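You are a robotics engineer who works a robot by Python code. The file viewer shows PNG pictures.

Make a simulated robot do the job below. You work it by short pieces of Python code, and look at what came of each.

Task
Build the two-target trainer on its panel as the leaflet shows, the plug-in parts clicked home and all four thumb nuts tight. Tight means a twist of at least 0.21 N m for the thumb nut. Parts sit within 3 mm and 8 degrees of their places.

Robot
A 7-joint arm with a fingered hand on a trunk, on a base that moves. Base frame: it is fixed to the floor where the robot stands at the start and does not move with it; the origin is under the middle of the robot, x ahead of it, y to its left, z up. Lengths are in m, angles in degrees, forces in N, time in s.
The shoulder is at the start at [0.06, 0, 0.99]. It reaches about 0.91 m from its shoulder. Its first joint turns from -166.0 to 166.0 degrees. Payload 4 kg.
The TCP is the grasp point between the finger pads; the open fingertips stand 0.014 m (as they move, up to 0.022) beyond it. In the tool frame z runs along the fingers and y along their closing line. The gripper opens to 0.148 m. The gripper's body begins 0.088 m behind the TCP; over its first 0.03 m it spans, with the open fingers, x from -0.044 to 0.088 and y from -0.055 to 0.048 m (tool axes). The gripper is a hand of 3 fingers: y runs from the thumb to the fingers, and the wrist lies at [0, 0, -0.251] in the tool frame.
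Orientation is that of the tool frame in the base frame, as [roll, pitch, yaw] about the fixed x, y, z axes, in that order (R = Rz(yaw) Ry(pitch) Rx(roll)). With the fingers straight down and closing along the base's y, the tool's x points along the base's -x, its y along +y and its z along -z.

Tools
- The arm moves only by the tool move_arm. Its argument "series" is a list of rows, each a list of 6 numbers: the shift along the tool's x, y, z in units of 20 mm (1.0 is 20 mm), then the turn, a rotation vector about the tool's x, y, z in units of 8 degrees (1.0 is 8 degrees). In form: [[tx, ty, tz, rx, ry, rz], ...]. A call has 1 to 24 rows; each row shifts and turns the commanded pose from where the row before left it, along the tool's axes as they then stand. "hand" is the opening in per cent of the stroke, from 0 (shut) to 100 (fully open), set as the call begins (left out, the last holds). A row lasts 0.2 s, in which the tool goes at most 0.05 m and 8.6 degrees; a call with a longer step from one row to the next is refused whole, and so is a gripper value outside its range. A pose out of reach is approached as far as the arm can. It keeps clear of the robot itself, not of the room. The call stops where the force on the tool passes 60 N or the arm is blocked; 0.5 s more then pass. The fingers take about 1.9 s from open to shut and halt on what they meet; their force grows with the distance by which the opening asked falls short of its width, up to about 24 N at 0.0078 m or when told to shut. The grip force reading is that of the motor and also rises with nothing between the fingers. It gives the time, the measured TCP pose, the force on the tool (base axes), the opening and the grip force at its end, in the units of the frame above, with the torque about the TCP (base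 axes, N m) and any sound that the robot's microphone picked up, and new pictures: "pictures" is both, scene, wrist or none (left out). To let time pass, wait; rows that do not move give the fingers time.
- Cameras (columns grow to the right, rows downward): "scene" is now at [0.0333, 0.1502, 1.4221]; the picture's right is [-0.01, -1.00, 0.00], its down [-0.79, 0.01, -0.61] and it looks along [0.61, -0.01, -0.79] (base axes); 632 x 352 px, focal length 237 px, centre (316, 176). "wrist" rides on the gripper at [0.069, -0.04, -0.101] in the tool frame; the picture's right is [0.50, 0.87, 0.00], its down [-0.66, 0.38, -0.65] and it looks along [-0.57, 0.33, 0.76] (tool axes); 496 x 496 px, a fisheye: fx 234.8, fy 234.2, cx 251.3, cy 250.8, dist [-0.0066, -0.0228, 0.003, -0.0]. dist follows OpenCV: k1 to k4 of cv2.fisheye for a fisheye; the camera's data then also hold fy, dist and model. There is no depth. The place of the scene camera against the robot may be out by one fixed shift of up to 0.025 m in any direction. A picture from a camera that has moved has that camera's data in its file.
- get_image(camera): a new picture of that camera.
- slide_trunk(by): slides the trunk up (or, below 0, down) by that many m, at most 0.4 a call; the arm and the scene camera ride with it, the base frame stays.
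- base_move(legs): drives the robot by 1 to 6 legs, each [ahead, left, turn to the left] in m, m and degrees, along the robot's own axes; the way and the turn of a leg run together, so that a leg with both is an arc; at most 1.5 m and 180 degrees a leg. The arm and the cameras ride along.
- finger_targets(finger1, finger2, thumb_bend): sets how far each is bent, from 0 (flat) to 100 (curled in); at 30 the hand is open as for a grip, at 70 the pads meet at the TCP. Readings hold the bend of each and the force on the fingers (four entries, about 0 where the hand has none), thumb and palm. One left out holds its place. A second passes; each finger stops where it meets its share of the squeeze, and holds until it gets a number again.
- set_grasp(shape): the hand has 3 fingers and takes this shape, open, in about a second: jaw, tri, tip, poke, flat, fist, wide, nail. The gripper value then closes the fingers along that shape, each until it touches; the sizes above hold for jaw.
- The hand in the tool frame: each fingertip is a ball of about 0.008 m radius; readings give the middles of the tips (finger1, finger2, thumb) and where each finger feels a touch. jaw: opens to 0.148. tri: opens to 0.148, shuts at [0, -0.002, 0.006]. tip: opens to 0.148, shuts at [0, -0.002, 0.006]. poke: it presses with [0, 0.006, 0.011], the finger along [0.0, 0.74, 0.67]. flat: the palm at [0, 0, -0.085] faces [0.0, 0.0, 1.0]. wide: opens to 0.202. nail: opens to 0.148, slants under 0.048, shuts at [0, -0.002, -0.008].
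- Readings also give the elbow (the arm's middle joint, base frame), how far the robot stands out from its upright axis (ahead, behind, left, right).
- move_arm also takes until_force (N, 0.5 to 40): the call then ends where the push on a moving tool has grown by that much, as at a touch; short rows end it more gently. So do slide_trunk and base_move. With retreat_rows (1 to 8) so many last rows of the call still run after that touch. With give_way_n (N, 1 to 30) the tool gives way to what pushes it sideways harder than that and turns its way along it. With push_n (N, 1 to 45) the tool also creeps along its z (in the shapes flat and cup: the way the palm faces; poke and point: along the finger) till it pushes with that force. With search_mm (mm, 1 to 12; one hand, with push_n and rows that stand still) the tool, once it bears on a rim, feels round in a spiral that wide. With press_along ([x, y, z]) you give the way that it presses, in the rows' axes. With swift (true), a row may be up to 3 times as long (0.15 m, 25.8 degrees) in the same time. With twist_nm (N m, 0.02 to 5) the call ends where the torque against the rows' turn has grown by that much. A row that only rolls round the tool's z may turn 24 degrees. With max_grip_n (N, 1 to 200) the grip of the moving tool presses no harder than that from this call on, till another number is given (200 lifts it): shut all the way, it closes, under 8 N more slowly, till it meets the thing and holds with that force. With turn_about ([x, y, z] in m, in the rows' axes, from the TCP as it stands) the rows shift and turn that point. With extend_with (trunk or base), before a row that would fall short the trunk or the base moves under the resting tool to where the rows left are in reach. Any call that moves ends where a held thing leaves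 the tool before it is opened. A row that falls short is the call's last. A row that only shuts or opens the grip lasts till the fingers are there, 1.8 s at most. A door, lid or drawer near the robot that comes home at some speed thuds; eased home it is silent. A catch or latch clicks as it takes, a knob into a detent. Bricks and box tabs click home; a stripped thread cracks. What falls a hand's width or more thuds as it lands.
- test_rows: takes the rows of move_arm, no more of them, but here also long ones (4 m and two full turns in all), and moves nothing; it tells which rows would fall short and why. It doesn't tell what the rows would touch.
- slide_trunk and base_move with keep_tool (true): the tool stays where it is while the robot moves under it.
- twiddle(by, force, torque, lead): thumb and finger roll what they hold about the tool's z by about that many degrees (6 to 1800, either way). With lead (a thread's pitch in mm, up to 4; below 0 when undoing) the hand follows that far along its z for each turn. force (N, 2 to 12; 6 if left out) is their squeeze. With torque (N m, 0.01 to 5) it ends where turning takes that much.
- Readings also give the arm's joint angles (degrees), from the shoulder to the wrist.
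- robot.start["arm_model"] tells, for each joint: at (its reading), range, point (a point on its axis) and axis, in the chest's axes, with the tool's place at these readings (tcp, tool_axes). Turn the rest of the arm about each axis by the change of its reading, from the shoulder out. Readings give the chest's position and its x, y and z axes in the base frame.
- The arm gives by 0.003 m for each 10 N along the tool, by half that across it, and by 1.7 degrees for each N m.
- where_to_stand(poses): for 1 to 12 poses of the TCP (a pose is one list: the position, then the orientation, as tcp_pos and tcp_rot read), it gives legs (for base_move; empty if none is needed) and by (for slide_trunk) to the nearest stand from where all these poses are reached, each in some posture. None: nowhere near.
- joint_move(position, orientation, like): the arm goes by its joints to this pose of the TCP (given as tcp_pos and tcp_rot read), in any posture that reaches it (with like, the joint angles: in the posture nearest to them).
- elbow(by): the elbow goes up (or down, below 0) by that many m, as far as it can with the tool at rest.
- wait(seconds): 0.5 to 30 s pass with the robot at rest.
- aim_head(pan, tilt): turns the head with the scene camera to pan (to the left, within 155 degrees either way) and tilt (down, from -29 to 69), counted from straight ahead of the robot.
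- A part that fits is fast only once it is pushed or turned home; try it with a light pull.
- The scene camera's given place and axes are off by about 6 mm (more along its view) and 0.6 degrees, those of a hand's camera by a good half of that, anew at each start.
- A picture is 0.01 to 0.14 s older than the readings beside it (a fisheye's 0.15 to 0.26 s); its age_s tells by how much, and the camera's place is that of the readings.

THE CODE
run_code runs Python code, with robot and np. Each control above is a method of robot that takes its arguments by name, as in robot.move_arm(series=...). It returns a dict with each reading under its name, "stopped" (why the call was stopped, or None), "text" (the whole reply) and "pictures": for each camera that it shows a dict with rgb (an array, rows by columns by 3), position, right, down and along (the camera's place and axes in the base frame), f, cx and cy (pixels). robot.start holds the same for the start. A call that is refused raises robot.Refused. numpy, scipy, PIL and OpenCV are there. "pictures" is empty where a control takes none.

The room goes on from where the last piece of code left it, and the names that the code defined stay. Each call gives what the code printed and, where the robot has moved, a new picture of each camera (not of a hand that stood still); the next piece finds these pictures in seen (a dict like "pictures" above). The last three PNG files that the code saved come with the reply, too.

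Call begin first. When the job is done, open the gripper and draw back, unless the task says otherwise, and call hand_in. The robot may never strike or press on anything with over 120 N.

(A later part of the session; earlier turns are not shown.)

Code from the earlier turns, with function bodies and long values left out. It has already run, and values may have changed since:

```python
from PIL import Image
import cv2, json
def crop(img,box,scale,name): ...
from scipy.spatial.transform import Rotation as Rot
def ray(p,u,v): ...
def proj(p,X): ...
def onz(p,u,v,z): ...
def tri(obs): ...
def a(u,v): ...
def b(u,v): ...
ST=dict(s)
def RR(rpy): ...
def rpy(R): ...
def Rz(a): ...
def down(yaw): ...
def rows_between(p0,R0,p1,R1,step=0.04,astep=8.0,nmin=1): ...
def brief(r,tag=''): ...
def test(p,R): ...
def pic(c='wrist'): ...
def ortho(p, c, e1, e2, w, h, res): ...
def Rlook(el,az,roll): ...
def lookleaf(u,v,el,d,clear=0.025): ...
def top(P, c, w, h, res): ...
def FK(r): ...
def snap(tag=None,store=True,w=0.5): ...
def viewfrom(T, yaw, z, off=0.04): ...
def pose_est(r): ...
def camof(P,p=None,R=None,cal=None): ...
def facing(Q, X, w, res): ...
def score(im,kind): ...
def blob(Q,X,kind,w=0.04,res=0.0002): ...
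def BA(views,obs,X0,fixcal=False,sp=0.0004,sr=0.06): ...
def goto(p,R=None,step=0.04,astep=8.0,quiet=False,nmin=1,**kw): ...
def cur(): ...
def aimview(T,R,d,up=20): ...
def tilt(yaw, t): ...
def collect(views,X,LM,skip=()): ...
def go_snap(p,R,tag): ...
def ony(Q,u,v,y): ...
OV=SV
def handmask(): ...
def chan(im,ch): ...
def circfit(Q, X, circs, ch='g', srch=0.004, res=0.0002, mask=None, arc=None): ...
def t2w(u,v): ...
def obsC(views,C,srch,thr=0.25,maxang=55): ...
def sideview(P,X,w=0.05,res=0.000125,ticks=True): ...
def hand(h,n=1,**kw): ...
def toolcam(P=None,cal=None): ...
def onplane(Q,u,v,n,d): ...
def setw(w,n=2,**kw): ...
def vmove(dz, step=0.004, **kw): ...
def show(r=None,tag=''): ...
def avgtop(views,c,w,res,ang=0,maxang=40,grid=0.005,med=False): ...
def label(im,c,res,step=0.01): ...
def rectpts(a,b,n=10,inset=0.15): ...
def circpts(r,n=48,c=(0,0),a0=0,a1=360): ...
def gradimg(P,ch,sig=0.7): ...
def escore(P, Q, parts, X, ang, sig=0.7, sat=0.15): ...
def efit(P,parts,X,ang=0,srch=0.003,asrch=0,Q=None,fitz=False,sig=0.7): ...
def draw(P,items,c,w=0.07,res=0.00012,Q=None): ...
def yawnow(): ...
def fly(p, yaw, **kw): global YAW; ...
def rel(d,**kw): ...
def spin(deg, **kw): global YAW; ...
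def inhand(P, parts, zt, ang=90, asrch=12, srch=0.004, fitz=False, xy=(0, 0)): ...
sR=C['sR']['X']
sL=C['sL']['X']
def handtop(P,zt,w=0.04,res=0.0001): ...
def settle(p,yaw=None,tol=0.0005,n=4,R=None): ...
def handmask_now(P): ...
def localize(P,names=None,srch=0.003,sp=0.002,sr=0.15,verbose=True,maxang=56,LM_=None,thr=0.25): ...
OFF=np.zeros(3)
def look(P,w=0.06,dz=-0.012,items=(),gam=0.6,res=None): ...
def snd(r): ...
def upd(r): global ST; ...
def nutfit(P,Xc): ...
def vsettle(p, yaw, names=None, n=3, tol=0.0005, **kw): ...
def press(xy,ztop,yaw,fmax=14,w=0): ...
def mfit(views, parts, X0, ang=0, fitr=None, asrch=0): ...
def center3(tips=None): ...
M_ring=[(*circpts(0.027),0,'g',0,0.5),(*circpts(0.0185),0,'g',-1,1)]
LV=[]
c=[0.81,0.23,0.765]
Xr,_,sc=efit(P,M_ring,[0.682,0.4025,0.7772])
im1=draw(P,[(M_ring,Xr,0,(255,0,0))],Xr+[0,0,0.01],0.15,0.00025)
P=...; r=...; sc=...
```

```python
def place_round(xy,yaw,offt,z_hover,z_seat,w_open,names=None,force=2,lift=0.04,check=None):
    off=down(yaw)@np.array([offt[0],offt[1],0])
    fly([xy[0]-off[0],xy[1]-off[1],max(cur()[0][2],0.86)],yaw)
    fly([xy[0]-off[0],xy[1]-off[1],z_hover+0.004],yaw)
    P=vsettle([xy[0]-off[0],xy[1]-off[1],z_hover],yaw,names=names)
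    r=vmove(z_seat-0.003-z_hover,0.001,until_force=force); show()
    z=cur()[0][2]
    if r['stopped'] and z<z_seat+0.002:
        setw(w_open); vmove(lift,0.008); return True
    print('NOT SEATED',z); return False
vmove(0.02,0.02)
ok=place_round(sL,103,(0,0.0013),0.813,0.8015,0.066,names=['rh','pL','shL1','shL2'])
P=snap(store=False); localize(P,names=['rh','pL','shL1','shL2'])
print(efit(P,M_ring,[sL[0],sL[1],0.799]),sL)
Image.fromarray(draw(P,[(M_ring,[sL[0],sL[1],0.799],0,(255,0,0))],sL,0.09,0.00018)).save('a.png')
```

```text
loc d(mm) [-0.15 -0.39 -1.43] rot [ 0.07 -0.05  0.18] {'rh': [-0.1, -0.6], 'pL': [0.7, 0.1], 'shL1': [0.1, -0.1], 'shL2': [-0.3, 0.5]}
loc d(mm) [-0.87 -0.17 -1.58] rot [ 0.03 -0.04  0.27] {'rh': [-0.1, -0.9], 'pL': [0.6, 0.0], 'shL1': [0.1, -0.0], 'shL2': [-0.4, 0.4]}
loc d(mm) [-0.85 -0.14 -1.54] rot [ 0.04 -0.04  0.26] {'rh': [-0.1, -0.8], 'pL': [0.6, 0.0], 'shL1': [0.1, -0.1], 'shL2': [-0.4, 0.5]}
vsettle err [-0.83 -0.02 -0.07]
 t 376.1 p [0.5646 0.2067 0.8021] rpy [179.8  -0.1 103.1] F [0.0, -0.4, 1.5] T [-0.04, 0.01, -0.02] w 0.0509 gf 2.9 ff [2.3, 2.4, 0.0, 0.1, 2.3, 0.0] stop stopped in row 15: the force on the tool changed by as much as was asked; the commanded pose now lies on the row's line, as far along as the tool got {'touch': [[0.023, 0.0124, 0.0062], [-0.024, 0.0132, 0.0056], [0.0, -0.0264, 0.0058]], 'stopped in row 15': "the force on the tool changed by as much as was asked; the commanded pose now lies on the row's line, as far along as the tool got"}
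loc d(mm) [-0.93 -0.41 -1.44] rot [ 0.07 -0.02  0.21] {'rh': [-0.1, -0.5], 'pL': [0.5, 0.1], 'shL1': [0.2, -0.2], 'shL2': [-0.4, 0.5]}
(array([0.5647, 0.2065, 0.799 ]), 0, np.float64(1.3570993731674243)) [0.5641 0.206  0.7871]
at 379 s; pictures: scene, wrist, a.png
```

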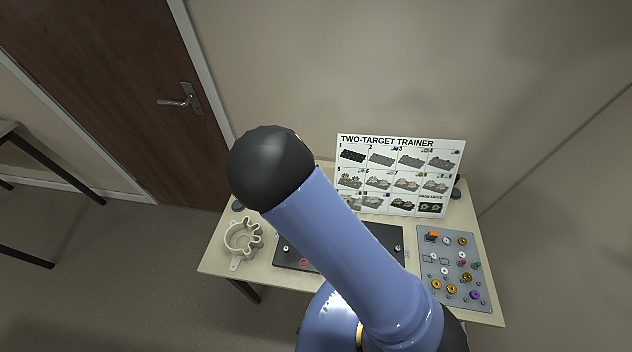

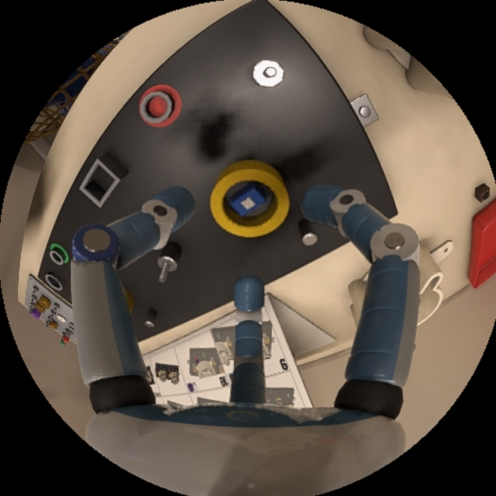

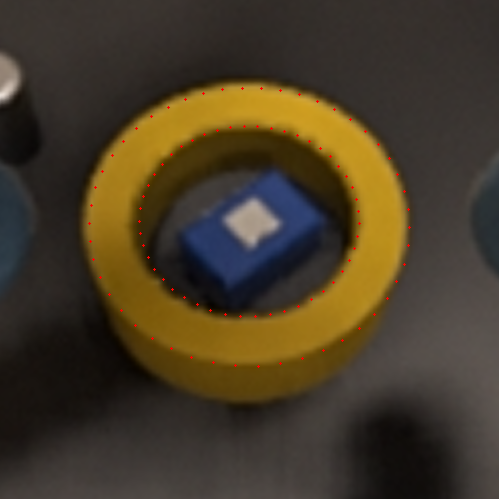

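```python
vmove(0.04,0.02); setw(0.058)
fly([0.66,0.42,0.88],135); fly([0.70,0.4795,0.86],150); settle([0.70,0.4795,0.825],150)
P=snap(store=False); show()
for R_ in (0.027,0.0275,0.028,0.0285): print(R_,efit(P,[(*circpts(R_,30,a0=70,a1=290),0,'g',-1,1)],[0.70,0.4795,0.7605]))
Xc,_,_=efit(P,[(*circpts(0.028,30,a0=70,a1=290),0,'g',-1,1)],[0.70,0.4795,0.7605])
im=sideview(P,[Xc[0],Xc[1],0.77],0.08,0.00012)
M_cap=[(*circpts(0.028),0,'g',-1,1),(*circpts(0.021),0.016,'g',-1,1),(*circpts(0.021),0.003,'g',-1,1)]
im2=draw(P,[(M_cap,Xc,0,(255,0,0))],Xc+[0,0,0.008],0.08,0.00012)
Image.fromarray((255*(np.hstack([im,im2])/255.)**0.6).astype(np.uint8)).save('a.png')
```

```text
t 387.5 p [0.6995 0.4799 0.8241] rpy [-179.8    0.2  150.4] F [-0.4, -1.0, -0.6] T [-0.04, 0.02, -0.01] w 0.0561 gf 0.1 ff [0.0, 0.0, 0.0, 0.1, 0.0, 0.1] stop None {'mean force': [0.13, 0.14, -0.41]}
0.027 (array([0.6965, 0.4811, 0.7605]), 0, np.float64(0.7840199869577991))
0.0275 (array([0.6972, 0.4807, 0.7605]), 0, np.float64(0.8589386945015507))
0.028 (array([0.6978, 0.481 , 0.7605]), 0, np.float64(0.985183579545366))
0.0285 (array([0.6986, 0.4809, 0.7605]), 0, np.float64(1.1536921267620974))
at 388 s; pictures: scene, wrist, a.png
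```

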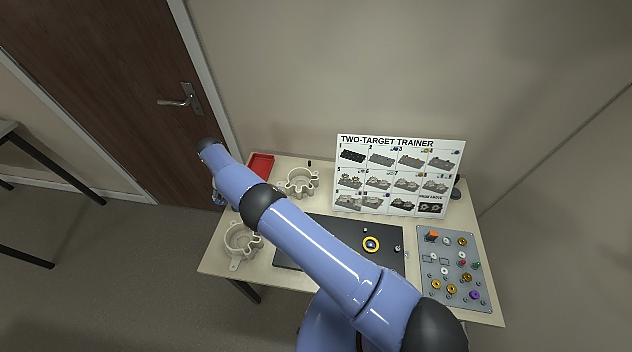

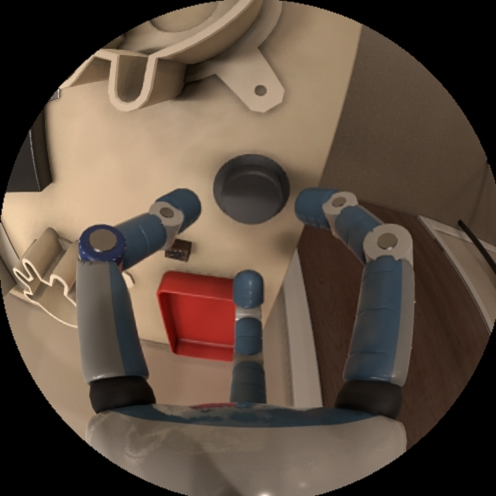

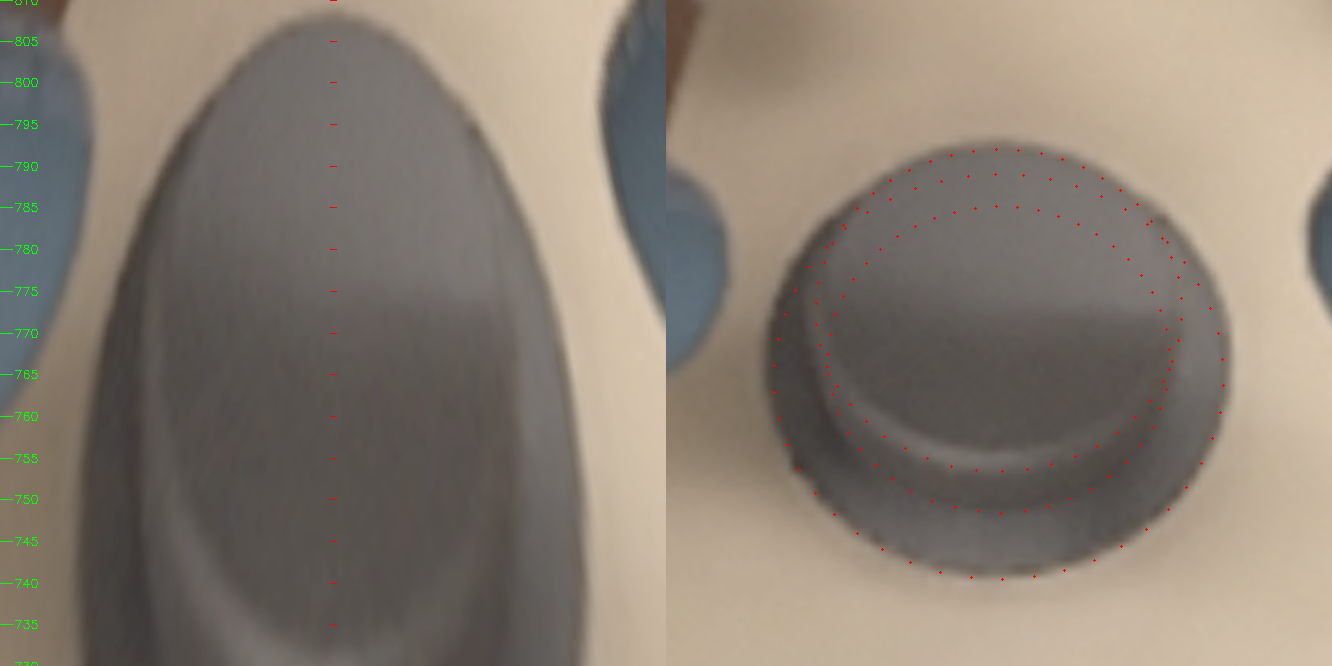

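```python
M_cap=[(*circpts(0.029,30,a0=70,a1=290),0,'g',-1,1)]
Xc,_,sc=efit(P,M_cap,[0.70,0.4795,0.7612]); print(Xc,sc)
rel([Xc[0]-cur()[0][0],Xc[1]-cur()[0][1],0])
r=vmove(0.7787-cur()[0][2],0.003,until_force=2.5); show()
r=hand(0,2,max_grip_n=5); show(); zg=cur()[0][2]
vmove(0.03,0.005); vmove(0.05,0.01); P=snap(store=False); show(); print(center3())
Image.fromarray(look(P,0.09,-0.008)).save('a.png')
```

```text
[0.699  0.481  0.7612] 1.300606620252071
 t 391.7 p [0.6985 0.4812 0.7782] rpy [-179.7    0.2  150.4] F [0.1, -0.3, 0.9] T [0.01, 0.0, 0.02] w 0.0561 gf 0.1 ff [0.1, 0.1, 0.0, 0.0, 0.0, 0.1] stop None {}
 t 392.9 p [0.6982 0.4815 0.7785] rpy [-179.8    0.2  149.9] F [-1.1, 0.3, 2.2] T [-0.02, -0.03, 0.01] w 0.039 gf 5.0 ff [5.9, 5.4, 0.0, 0.2, 6.1, 0.0] stop None {'mean force': [-0.09, -0.22, 0.84], 'touch': [[0.0249, 0.0129, 0.0144], [-0.0255, 0.0128, 0.015], [0.0, -0.0232, 0.0078]]}
 t 396.2 p [0.6996 0.4811 0.8589] rpy [-179.8    0.2  149.8] F [0.8, 0.4, -0.1] T [0.03, 0.0, -0.02] w 0.0395 gf 4.9 ff [5.4, 5.4, 0.0, 0.1, 6.1, 0.0] stop None {'mean force': [-0.04, 0.16, -0.26], 'touch': [[0.0243, 0.0146, 0.0151], [-0.0261, 0.0132, 0.0155], [0.0004, -0.0228, 0.0077]]}
(array([0.0001, 0.0015]), np.float64(0.029698677601016413))
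at 396 s; pictures: scene, wrist, a.png
```

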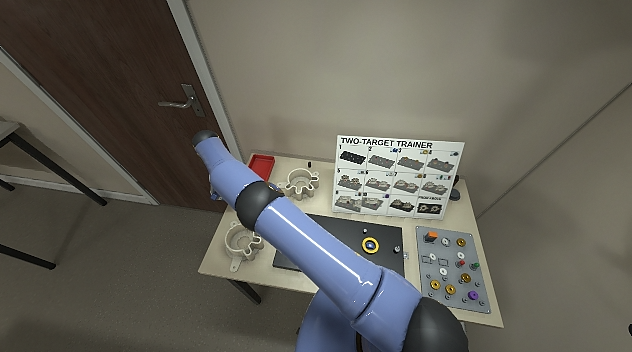

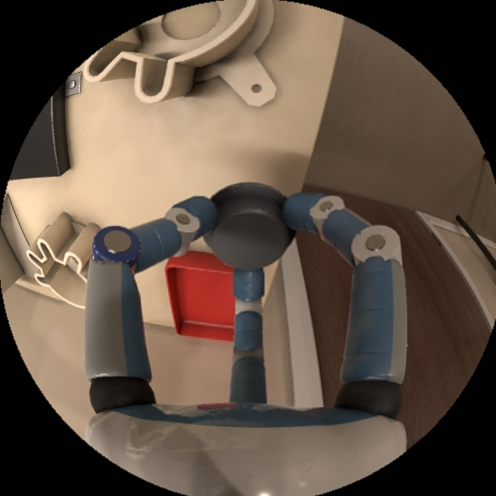

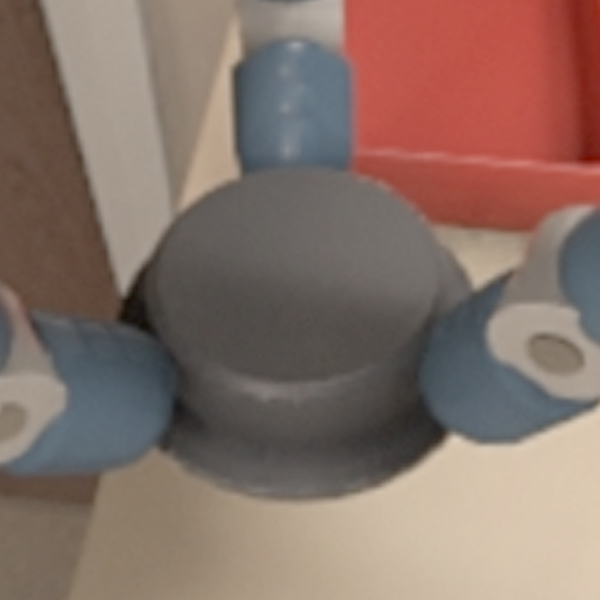

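```python
M_captop=[(*circpts(0.0218,30,a0=110,a1=310),0,'g',0,1)]
M_capfl=[(*circpts(0.029,20,a0=-10,a1=70),0,'g',-1,1)]
MC=[(*circpts(0.029,20,a0=-10,a1=70),0.001,'g',-1,1),(*circpts(0.0215,30,a0=130,a1=290),0.016,'g',-1,1)]
Xh,ah,sc,Q=inhand(P,MC,0.760-zg,0,0); print(Xh,sc)
MCd=[(*circpts(0.029),0.001,'g',-1,1),(*circpts(0.0215),0.016,'g',-1,1)]
im1=draw(P,[(MCd,Xh,0,(255,0,0))],Xh+[0,0,0.008],0.09,0.00015,Q=Q)
Image.fromarray((255*(im1/255.)**0.6).astype(np.uint8)).save('a.png')
fly([0.66,0.40,0.88],140)
off=down(103)@np.array([0,0.001,0])
fly([sL[0]-off[0],sL[1]-off[1],0.87],103); fly([sL[0]-off[0],sL[1]-off[1],0.83],103)
P=snap(store=False); show()
print(inhand(P,MC,0.760-zg,0,0)[:3])
```

```text
[-0.0006 -0.0009 -0.0185] 0.8957146190591283
 t 400.3 p [0.5634 0.206  0.8294] rpy [-179.8    0.4  103. ] F [0.4, -0.1, -0.7] T [0.0, 0.0, -0.02] w 0.0393 gf 4.7 ff [4.9, 4.9, 0.1, 0.0, 5.6, 0.0] stop None {'mean force': [0.28, -0.19, -0.07], 'touch': [[0.025, 0.0135, 0.0155], [-0.0262, 0.0128, 0.0147], [-0.0004, -0.0218, 0.0072]]}
(array([-0.0041,  0.0002, -0.0185]), 0, np.float64(0.24399052372132807))
at 400 s; pictures: scene, wrist, a.png
```

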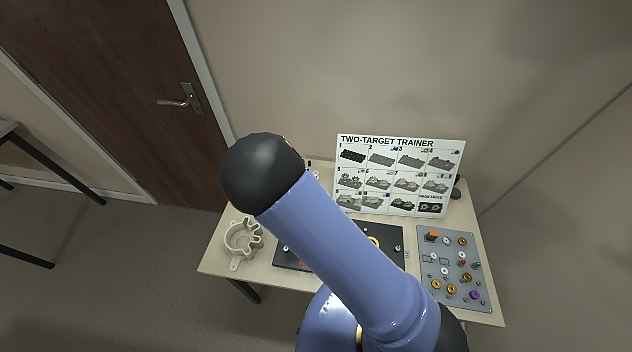

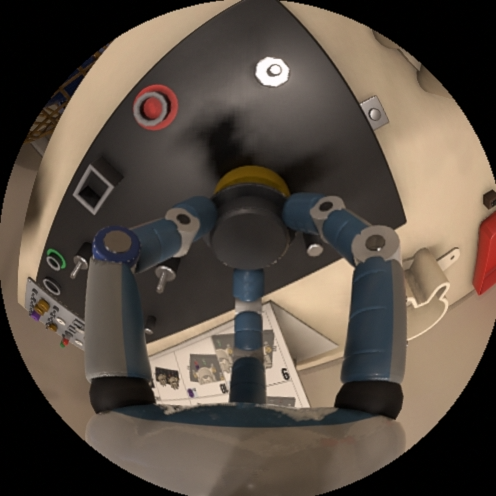

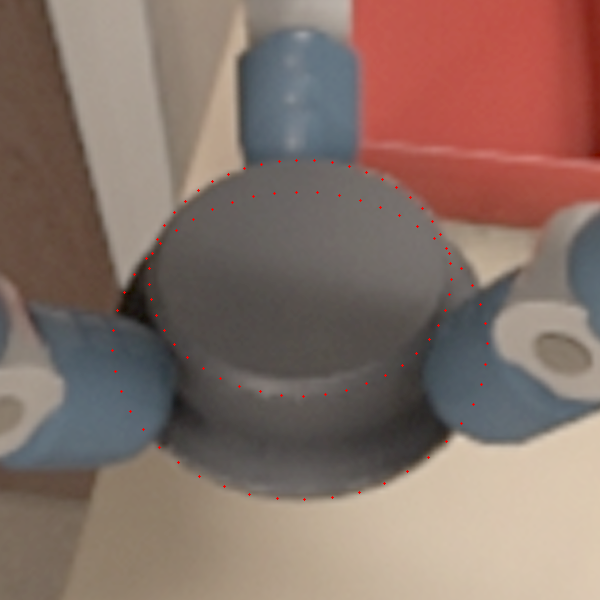

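```python
off=down(103)@np.array([-0.0003,0.001,0])
P=vsettle([sL[0]-off[0],sL[1]-off[1],0.823],103,names=['rh','pL','shL1','shL2'])
r=vmove(-0.010,0.001,until_force=1.8); show()
setw(0.058); vmove(0.04,0.008)
P=snap(store=False); localize(P,names=['rh','pL','shL1','shL2'])
def capcheck(P,c):
    Mx=[(*circpts(0.029),0.002,'g',0,1),(*circpts(0.0212),0.016,'g',0,1)]
    Xc,_,sc=efit(P,Mx,[c[0],c[1],0.799]); print('cap off mm',(Xc-c)[:2]*1000,sc)
    im=draw(P,[(MCd,[c[0],c[1],0.799],0,(255,0,0))],[c[0],c[1],0.803],0.09,0.00015)
    return (255*(im/255.)**0.6).astype(np.uint8)
Image.fromarray(capcheck(P,sL)).save('a.png')
```

```text
loc d(mm) [ 0.   -0.58 -0.96] rot [ 0.05 -0.04  0.23] {'rh': [-0.1, -0.7], 'pL': [0.7, 0.1], 'shL1': [0.2, -0.1], 'shL2': [-0.4, 0.5]}
loc d(mm) [ 0.37 -0.61 -0.85] rot [ 0.06 -0.05  0.23] {'rh': [-0.1, -0.8], 'pL': [0.5, 0.1], 'shL1': [0.2, -0.1], 'shL2': [-0.4, 0.4]}
vsettle err [-0.46 -0.05 -0.1 ]
 t 404.0 p [0.5638 0.2067 0.8172] rpy [-179.9   -0.1  103. ] F [-1.4, -0.2, 0.5] T [-0.01, -0.02, -0.01] w 0.0393 gf 5.5 ff [5.1, 5.1, 0.0, 0.1, 5.9, 0.0] stop stopped in row 8: the force on the tool changed by as much as was asked; the commanded pose now lies on the row's line, as far along as the tool got {'touch': [[0.0253, 0.014, 0.0157], [-0.0256, 0.0129, 0.0147], [0.0006, -0.0223, 0.0069]], 'stopped in row 8': "the force on the tool changed by as much as was asked; the commanded pose now lies on the row's line, as far along as the tool got"}
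loc d(mm) [-0.13 -0.86 -1.55] rot [0.03 0.02 0.03] {'rh': [-0.2, -0.6], 'shL1': [0.3, -0.0], 'shL2': [-0.1, 0.4]}
cap off mm [0.5938 0.2423] 0.46147756255103733
at 407 s; pictures: scene, wrist, a.png
```

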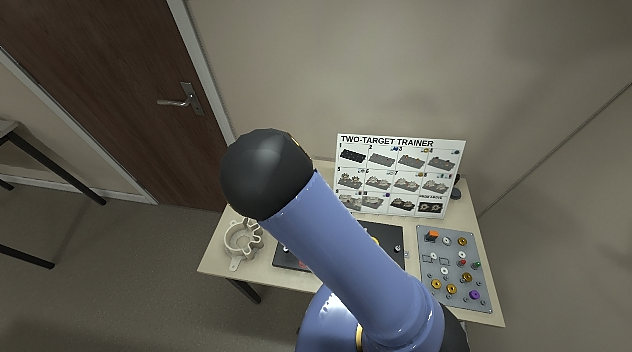

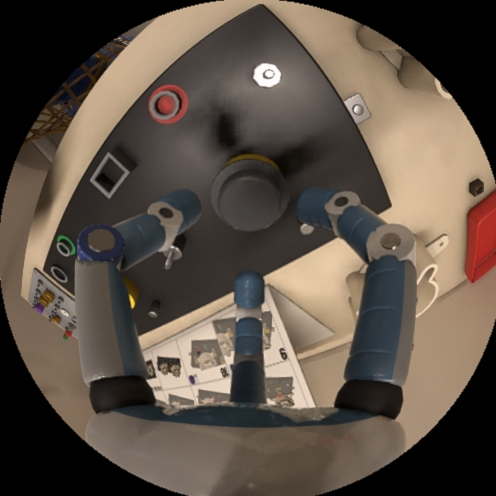

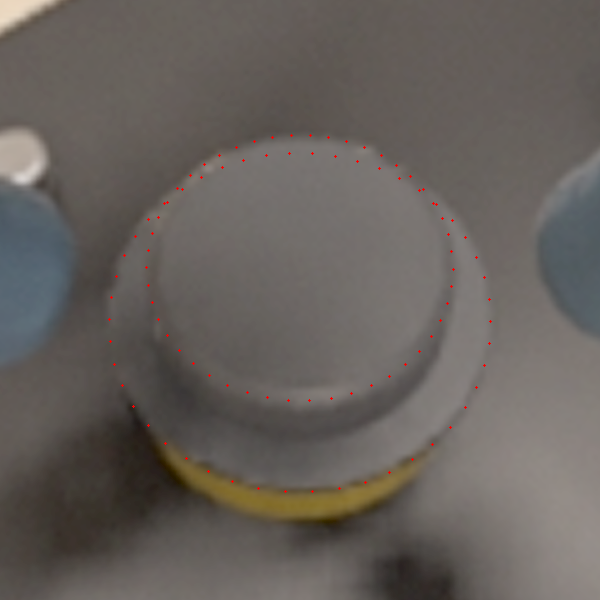

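```python
vmove(0.04,0.02)
fly([0.56,0.0,0.90],140); fly([0.58,-0.28,0.90],170); fly([0.66,-0.39,0.86],175)
print(test(np.array([0.7527,-0.3807,0.7785]),down(175)))
fly([0.72,-0.395,0.835],175); print(ST['joint angles'],ST['elbow'],ST['chest position'])
r=upd(robot.aim_head(pan=-35,tilt=40)); Sx=r['pictures']['scene']
P=snap(store=False)
Xc,_,sc=efit(P,[(*circpts(0.029,30,a0=100,a1=310),0,'g',-1,1)],[0.7527,-0.3807,0.7612]); print(Xc,sc)
Image.fromarray(draw(P,[(MCd,Xc-[0,0,0.001],0,(255,0,0))],Xc+[0,0,0.01],0.16,0.00025)).save('a.png')
```

```text
every row is in reach
fingertips at the last pose, as now bent (base frame): [[0.723, -0.361, 0.771], [0.788, -0.367, 0.771], [0.751, -0.42, 0.771]]
[30.6, 73.1, -25.1, 50.0, 27.2, 61.1, -137.5] [0.5226, -0.1696, 1.208] [0.1876, 0.015, 1.1444]
[ 0.7581 -0.3792  0.7612] 1.2063747262487217
at 416 s; pictures: scene, wrist, a.png
```

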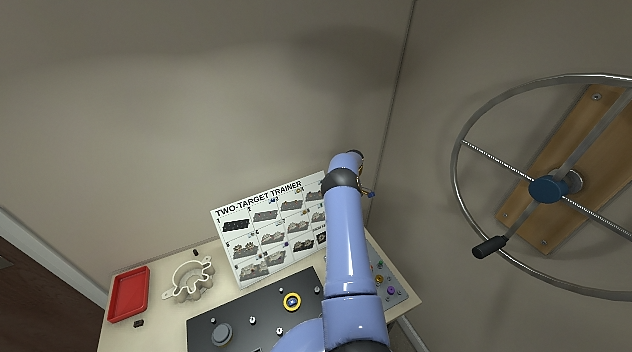

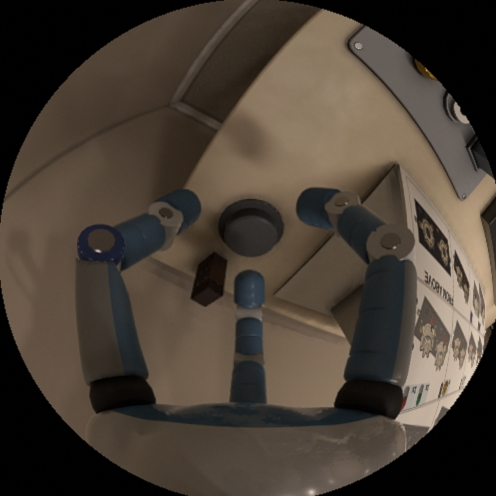

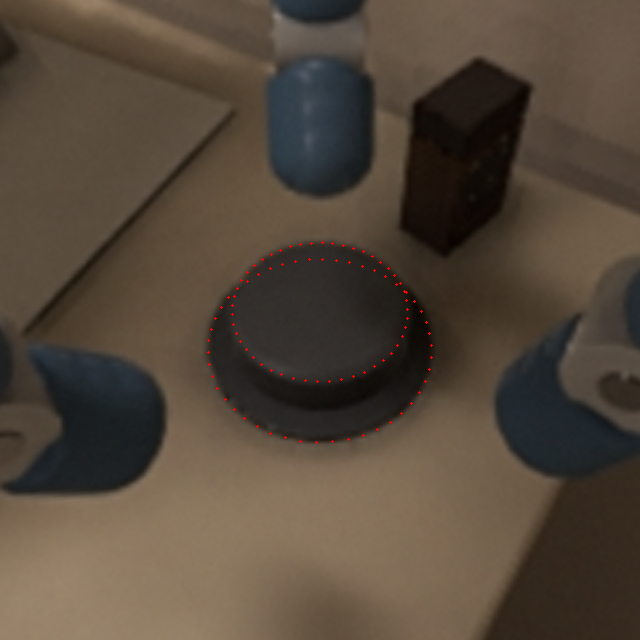

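```python
print(test(np.array([0.7581,-0.3792,0.7790]),down(175))[:80])
p=cur()[0]; r=rel([0.7581-p[0],-0.3792-p[1],0.812-p[2]],until_force=2.5); show()
if not r['stopped']:
    P=snap(store=False); Xc,_,sc=efit(P,[(*circpts(0.029,30,a0=100,a1=310),0,'g',-1,1)],[0.7581,-0.3792,0.7612]); print(Xc,sc)
    p=cur()[0]; r=rel([Xc[0]-p[0],Xc[1]-p[1],0.7795-p[2]],step=0.003,until_force=2.5); show()
    print(ST['joint angles'],ST['chest position'])
    P=snap(store=False); Image.fromarray(look(P,0.12,-0.008)).save('a.png')
```

```text
every row is in reach
fingertips at the last pose, as now bent (base frame): [[0
 t 418.5 p [ 0.7582 -0.3797  0.813 ] rpy [-179.5    0.2  175.2] F [-0.1, -0.8, 0.4] T [-0.01, -0.02, -0.02] w 0.0583 gf 0.0 ff [0.0, 0.1, 0.1, 0.0, 0.1, 0.1] stop None {}
[ 0.7574 -0.3796  0.7612] 1.0597917593826247
 t 421.7 p [ 0.7569 -0.3797  0.7789] rpy [-179.5    0.2  175.2] F [-0.1, 0.4, -0.4] T [-0.05, 0.01, -0.02] w 0.0583 gf 0.2 ff [0.0, 0.1, 0.1, 0.0, 0.0, 0.1] stop None {}
[30.8, 84.9, -24.0, 33.9, 26.5, 63.9, -130.5] [0.1878, 0.0149, 1.1444]
at 422 s; pictures: scene, wrist, a.png
```

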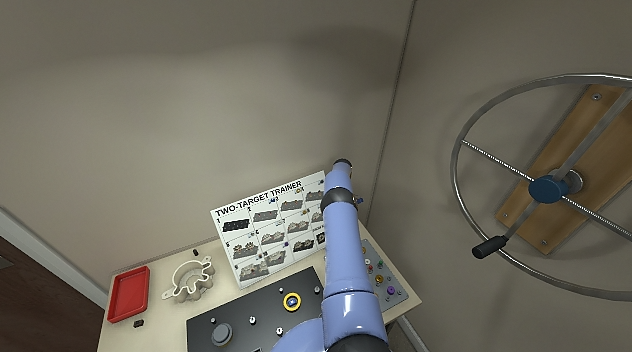

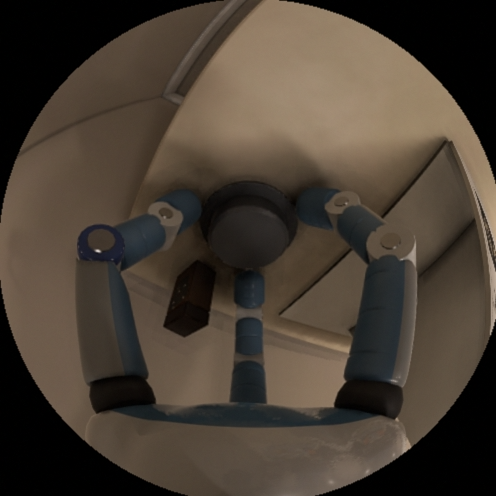

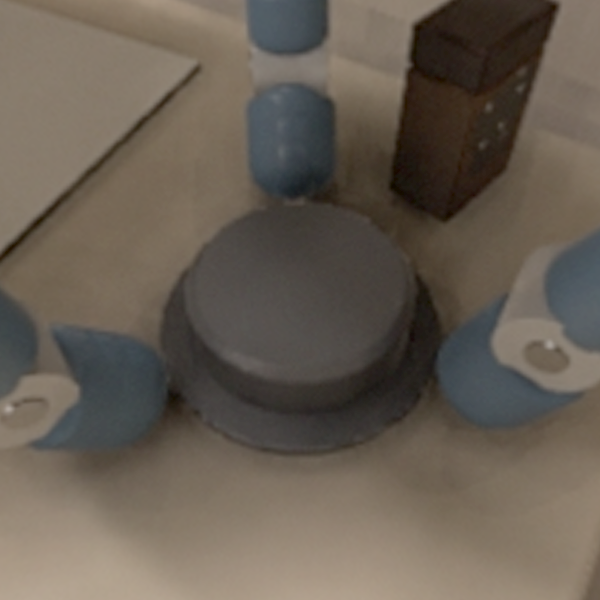

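```python
r=hand(0,2,max_grip_n=5); show(); zg=cur()[0][2]
vmove(0.02,0.005); rel([-0.05,-0.005,0.03],step=0.01)
P=snap(store=False); show(); print(center3())
Xh,ah,sc,Q=inhand(P,MC,0.760-zg,0,0); print(Xh,sc)
im1=draw(P,[(MCd,Xh,0,(255,0,0))],Xh+[0,0,0.008],0.09,0.00015,Q=Q)
Image.fromarray((255*(im1/255.)**0.6).astype(np.uint8)).save('a.png')
if ST['width']>0.03:
    fly([0.64,-0.385,0.87],175); fly([0.55,-0.2,0.89],140); fly([sR[0],sR[1],0.88],103); show()
upd(robot.aim_head(pan=0,tilt=60))
```

```text
t 423.6 p [ 0.7569 -0.3797  0.7789] rpy [-179.5    0.2  175.2] F [0.0, -0.4, 0.6] T [0.01, 0.0, -0.02] w 0.0413 gf 4.9 ff [5.2, 5.2, 0.1, 0.0, 4.7, 0.1] stop None {'mean force': [-0.1, -0.11, 0.53], 'touch': [[0.0254, 0.0147, 0.0149], [-0.0231, 0.0155, 0.0146], [0.0009, -0.0237, 0.0066]]}
 t 426.8 p [ 0.7081 -0.3846  0.8289] rpy [-179.7    0.3  175.2] F [-0.8, -0.3, -0.2] T [-0.01, 0.02, -0.02] w 0.0418 gf 4.7 ff [4.9, 4.7, 0.0, 0.0, 5.0, 0.1] stop None {'mean force': [0.16, 0.04, -0.41], 'touch': [[0.0247, 0.015, 0.0149], [-0.0232, 0.0151, 0.0147], [0.0015, -0.0238, 0.0054]]}
(array([0.0016, 0.0004]), np.float64(0.02884745070808081))
[-0.0003 -0.0001 -0.0189] 0.8529893385032161
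 t 430.9 p [ 0.5285 -0.0087  0.8789] rpy [180.    0.3 102.6] F [-0.3, 0.2, 0.6] T [0.0, 0.0, 0.03] w 0.0418 gf 5.0 ff [4.5, 4.5, 0.1, 0.0, 4.8, 0.1] stop None {'touch': [[0.0249, 0.0144, 0.015], [-0.0229, 0.0144, 0.0156], [0.0011, -0.023, 0.0072]]}
at 432 s; pictures: scene, wrist, a.png
```

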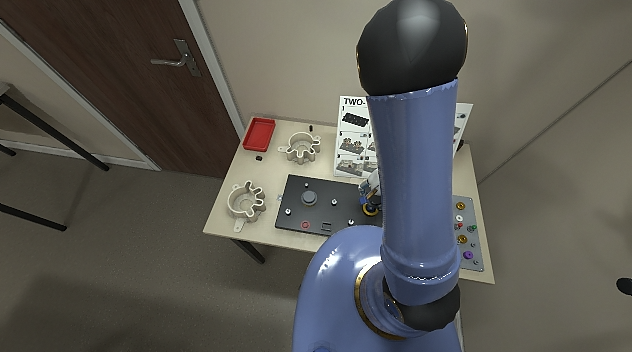

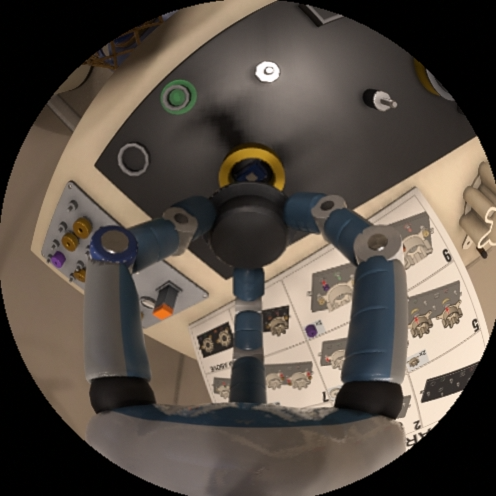

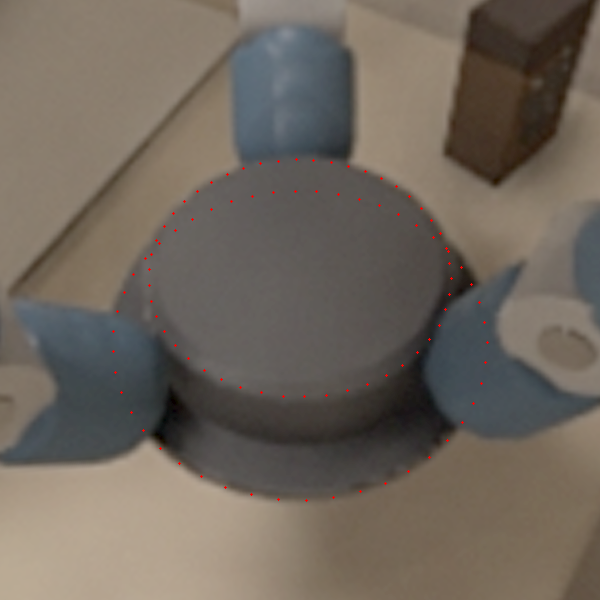

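```python
off=down(103)@np.array([0.0002,0.0003,0])
fly([sR[0]-off[0],sR[1]-off[1],0.83],103)
P=vsettle([sR[0]-off[0],sR[1]-off[1],0.823],103,names=['gh','kh','pR','shL1','shR1'])
r=vmove(-0.010,0.001,until_force=1.8); show()
setw(0.058); vmove(0.04,0.008)
P=snap(store=False); localize(P,names=['gh','kh','pR','shL1','shR1'])
Image.fromarray(capcheck(P,sR)).save('a.png')
# housing model from the survey views
hv=LV[5:]+[LV[0]]
c=[0.805,0.245,0.81]
for z in (0.805,0.81,0.815):
    pass
Image.fromarray(np.hstack([sideview(OV[-4] if False else LV[0],[0.805,0.245,0.79],0.16,0.0003),sideview(LV[2],[0.805,0.245,0.79],0.16,0.0003)])).save('b.png')
```

```text
loc d(mm) [ 0.85 -0.72  0.09] rot [ 0.04  0.08 -0.02] {'gh': [-0.5, 0.1], 'kh': [0.0, -0.1], 'pR': [0.3, -0.3], 'shL1': [-0.0, 0.4]}
loc d(mm) [ 1.46 -0.37  0.52] rot [ 0.05  0.04 -0.03] {'gh': [-0.5, -0.0], 'kh': [0.1, -0.1], 'pR': [0.3, -0.1], 'shL1': [-0.1, 0.3]}
vsettle err [0.07 0.11 0.67]
 t 437.1 p [ 0.5275 -0.006   0.8156] rpy [180.    0.  102.9] F [-0.1, -0.2, 1.1] T [0.0, -0.02, -0.01] w 0.042 gf 5.0 ff [4.6, 4.9, 0.1, 0.0, 5.1, 0.1] stop stopped in row 8: the force on the tool changed by as much as was asked; the commanded pose now lies on the row's line, as far along as the tool got {'touch': [[0.0268, 0.0136, 0.0137], [-0.023, 0.0158, 0.0149], [0.0014, -0.0229, 0.0073]], 'stopped in row 8': "the force on the tool changed by as much as was asked; the commanded pose now lies on the row's line, as far along as the tool got"}
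loc d(mm) [ 0.67 -0.84  0.51] rot [ 0.08 -0.01 -0.12] {'gh': [-0.3, -0.1], 'kh': [0.2, -0.1], 'shL1': [0.0, 0.2]}
cap off mm [-1.6165 -0.2279] 0.49083397658543193
at 440 s; pictures: scene, wrist, a.png, b.png
```

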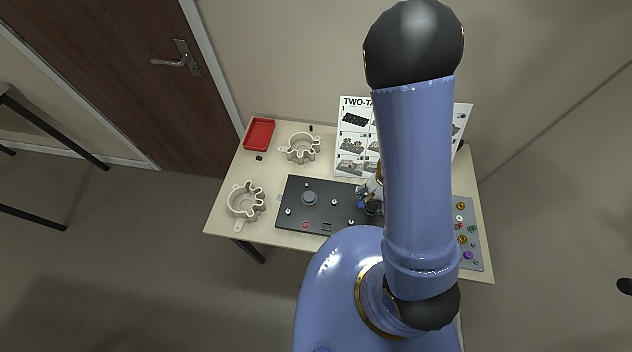

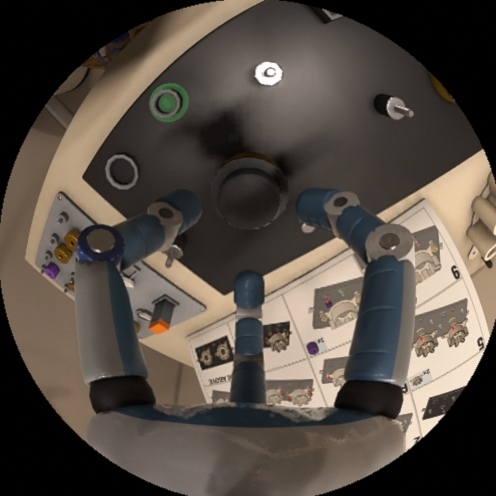

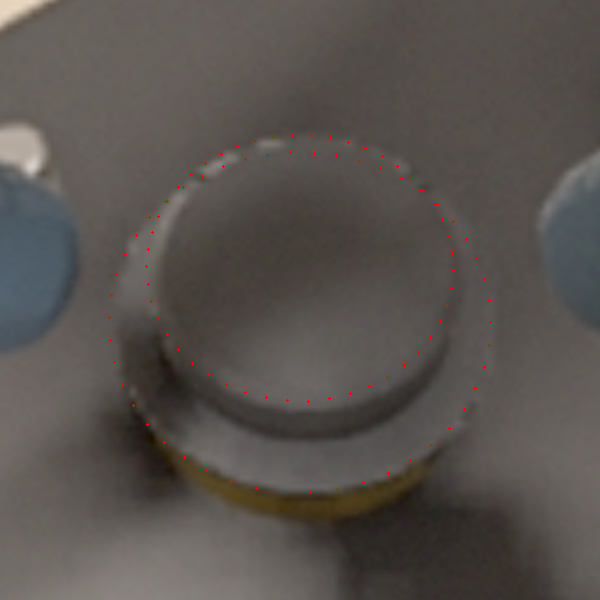

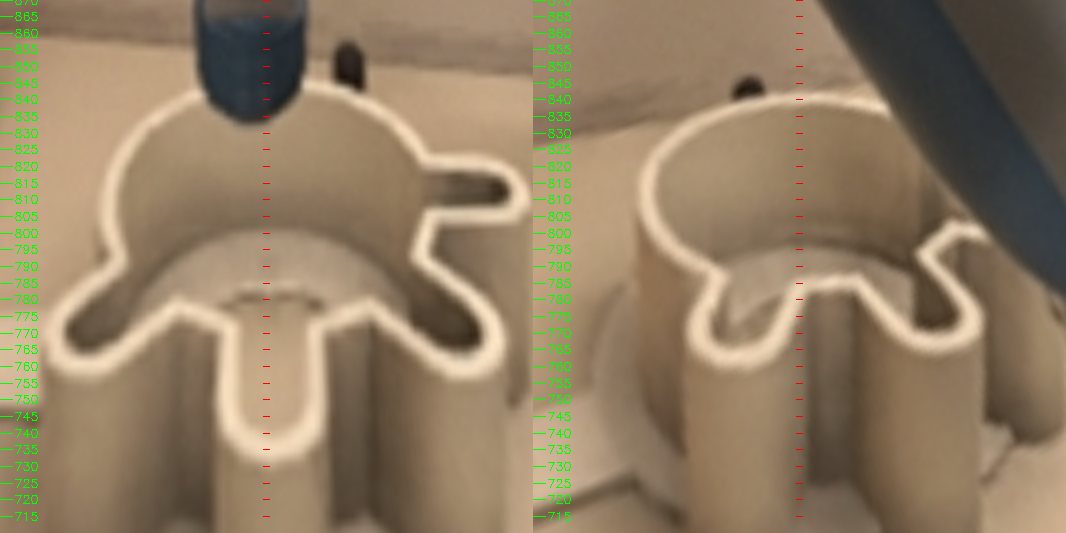

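```python
vmove(0.02,0.02); hand(100)
ims=[]
for c_,nm in ((sR,['gh','kh','pR','shL1','shR1','shR2']),(sL,['rh','pL','shL1','shL2','shR2'])):
    p,R=viewfrom(c_,115,0.875,0.0); fly(p,115); P=snap(store=False); localize(P,names=nm); ims.append(capcheck(P,c_))
Image.fromarray(np.hstack(ims)).save('a.png')
# housing 2
def hpt(r,a): return np.array([r*np.cos(np.radians(a)),r*np.sin(np.radians(a))])
Z_pl=0.7635
MH0=[(*circpts(0.0235),0,'g',0,1)]
ims=[]
for P in LV[5:]:
    ims.append(top(camof(P),[0.805,0.243,0.805],0.18,0.18,0.0004))
for z in (0.80,0.805,0.81):
    pass
def sweep(views,c,w,zs,res=0.0005):
    out=[]
    for z in zs:
        A=[cv2.GaussianBlur(chan(top(camof(P),[c[0],c[1],z],w,w,res),'g'),(0,0),1) for P in views]
        A=[a_-cv2.GaussianBlur(a_,(0,0),5) for a_ in A]
        out.append(np.mean([np.corrcoef(A[i].ravel(),A[j].ravel())[0,1] for i in range(len(A)) for j in range(i)]))
    return np.round(out,3)
zs=np.arange(0.756,0.82,0.002)
print(dict(zip(np.round(zs,3).tolist(),sweep(LV[5:],[0.80,0.243],0.18,zs).tolist())))
```

```text
loc d(mm) [1.25 0.16 1.24] rot [ 0.01  0.05 -0.02] {'kh': [-0.1, -0.2], 'pR': [-0.0, 0.1], 'shR1': [0.1, 0.1]}
cap off mm [-2.1346 -0.5589] 0.7251927767352689
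loc d(mm) [1.2  0.14 0.96] rot [-0.01  0.01 -0.06] {'pL': [0.0, -0.0], 'shL1': [0.0, 0.2], 'shR2': [-0.1, -0.2]}
cap off mm [-0.9474  0.5255] 0.7058047257943181
{0.756: 0.071, 0.758: 0.08, 0.76: 0.084, 0.762: 0.082, 0.764: 0.072, 0.766: 0.055, 0.768: 0.033, 0.77: 0.014, 0.772: 0.003, 0.774: -0.001, 0.776: -0.002, 0.778: -0.005, 0.78: -0.012, 0.782: -0.022, 0.784: -0.034, 0.786: -0.042, 0.788: -0.04, 0.79: -0.028, 0.792: -0.014, 0.794: -0.006, 0.796: -0.005, 0.798: -0.004, 0.8: 0.003, 0.802: 0.021, 0.804: 0.062, 0.806: 0.14, 0.808: 0.26, 0.81: 0.401, 0.812: 0.513, 0.814: 0.532, 0.816: 0.44, 0.818: 0.291}
at 446 s; pictures: scene, wrist, a.png
```

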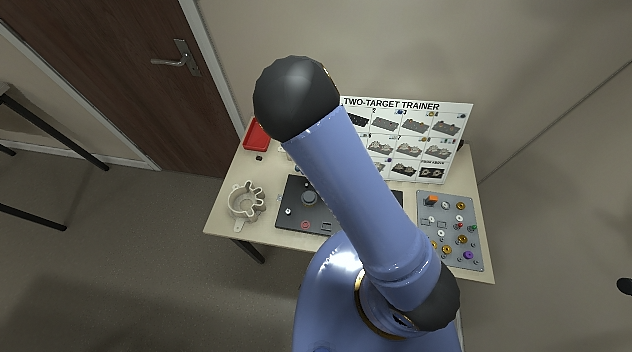

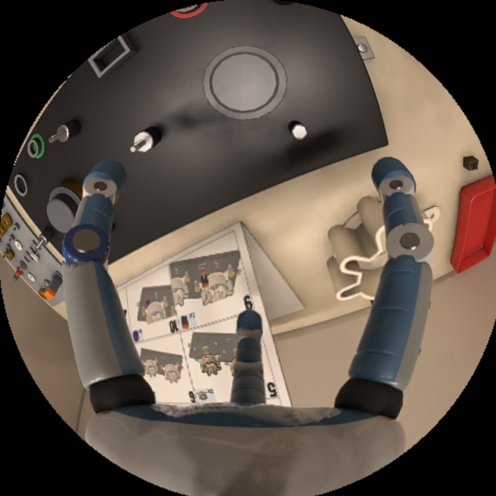

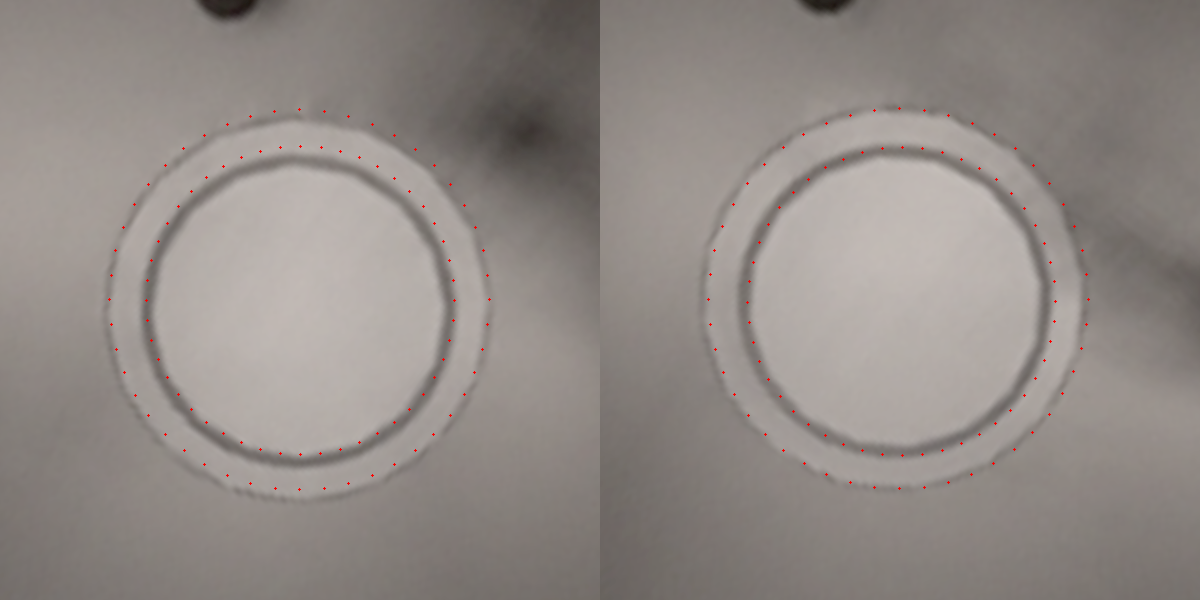

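```python
def approach(xy,yaw,z_end,names=None,dz=0.0015,tol=0.0004,nmax=10,meas=None,verbose=True):
    # come down to z_end in small steps, correcting sideways by the landmarks at every step
    last=None
    for i in range(nmax):
        P=snap(store=False)
        if meas: pm,Rm=meas(P)
        else:
            o=localize(P,names=names,verbose=False); pm,Rm=o if o else (cur()[0]+OFF,cur()[1])
        e=np.array([xy[0]-pm[0],xy[1]-pm[1],0]); h=pm[2]-z_end
        ey=(yaw-np.degrees(np.arctan2(Rm[1,0],Rm[0,0]))+180)%360-180
        if verbose: print('  appr',np.round(e[:2]*1000,2),'h',round(h*1000,1),'yaw',round(ey,2))
        if h<0.0006 and np.abs(e).max()<tol: break
        if i==nmax-1: break
        g=np.ones(3)
        if last is not None: g[:2]=np.where((np.abs(e[:2]-last[:2])<0.0002)&(np.abs(e[:2])>tol*0.8),1.6,1.0)
        last=e.copy(); e=e*g; e[2]=-min(max(h,0),max(dz,h*0.45))
        p0,R0=cur(); Rt=R0
        if Rot.from_matrix(Rm.T@down(yaw)).magnitude()>np.radians(0.35): Rt=down(yaw)@Rm.T@R0
        upd(robot.move_arm(series=rows_between(p0,R0,p0+e,Rt,0.004)))
    return P
NR=['gh','kh','pR','shL1','shR1']; NL=['rh','pL','shL1','shL2']
setw(0.058); fly([sR[0],sR[1],0.87],103); fly([sR[0]-0.0015,sR[1],0.835],103)
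P=approach([sR[0]-0.0015,sR[1]-0.0005],103,0.8185,NR,tol=0.0007)
r=hand(0,2,max_grip_n=5); show(); 
P=snap(store=False); p1=localize(P,names=NR)[0]; print(center3())
im1=capcheck(P,sR)
vmove(0.008,0.004)
P=approach([p1[0]+0.0015,p1[1]],103,p1[2]+0.0008,NR)
r=vmove(-0.003,0.001,until_force=1.5); P=snap(store=False); print(localize(P,names=NR)[0]-p1)
setw(0.058); vmove(0.05,0.008); hand(100)
p,R=viewfrom(sR,115,0.875,0.0); fly(p,115); P=snap(store=False); localize(P,names=NR+['shR2'])
Image.fromarray(np.hstack([im1,capcheck(P,sR)])).save('a.png')
```

```text
  appr [-2.94  0.86] h 16.7 yaw 0.2
  appr [ 0.73 -0.3 ] h 8.8 yaw -0.27
  appr [0.69 0.02] h 4.6 yaw -0.27
  appr [-0.4  -0.14] h 2.3 yaw -0.27
  appr [ 0.6  -0.09] h 1.1 yaw -0.25
  appr [-0.56 -0.21] h -0.1 yaw -0.26
 t 458.4 p [ 0.5278 -0.0061  0.8183] rpy [179.8   0.  103.3] F [-0.4, 0.7, 0.9] T [-0.05, -0.03, 0.01] w 0.039 gf 4.8 ff [4.3, 4.5, 0.0, 0.0, 4.3, 0.0] stop None {'mean force': [-0.16, 0.04, 0.13], 'touch': [[0.0201, 0.0121, 0.006], [-0.0191, 0.0108, 0.0059], [0.0007, -0.0202, 0.0057]]}
loc d(mm) [ 0.66 -0.44  0.06] rot [ 0.08  0.06 -0.07] {'gh': [-0.4, -0.0], 'kh': [0.1, -0.1], 'pR': [0.1, -0.2], 'shL1': [-0.0, 0.4]}
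(array([0.0007, 0.0017]), np.float64(0.028084970599001162))
cap off mm [0.7199 0.2598] 0.42297255910060333
  appr [ 1.37 -0.07] h 7.0 yaw -0.24
  appr [ 0.01 -0.09] h 4.0 yaw -0.25
  appr [-0.04  0.95] h 2.8 yaw -0.23
  appr [-0.14 -0.13] h 1.5 yaw -0.26
  appr [-0.2  -0.17] h -0.0 yaw -0.23
loc d(mm) [ 1.07 -0.98  0.26] rot [ 0.06  0.07 -0.03] {'gh': [-0.5, -0.0], 'kh': [0.1, -0.1], 'pR': [0.2, -0.2], 'shL1': [-0.0, 0.3]}
[ 0.0014 -0.0005 -0.0005]
loc d(mm) [ 0.86 -0.09  1.06] rot [ 0.01  0.06 -0.08] {'kh': [-0.1, -0.3], 'pR': [-0.0, 0.1], 'shR1': [0.1, 0.1]}
cap off mm [ 0.5951 -0.5133] 0.7450072075762016
at 472 s; pictures: scene, wrist, a.png
```

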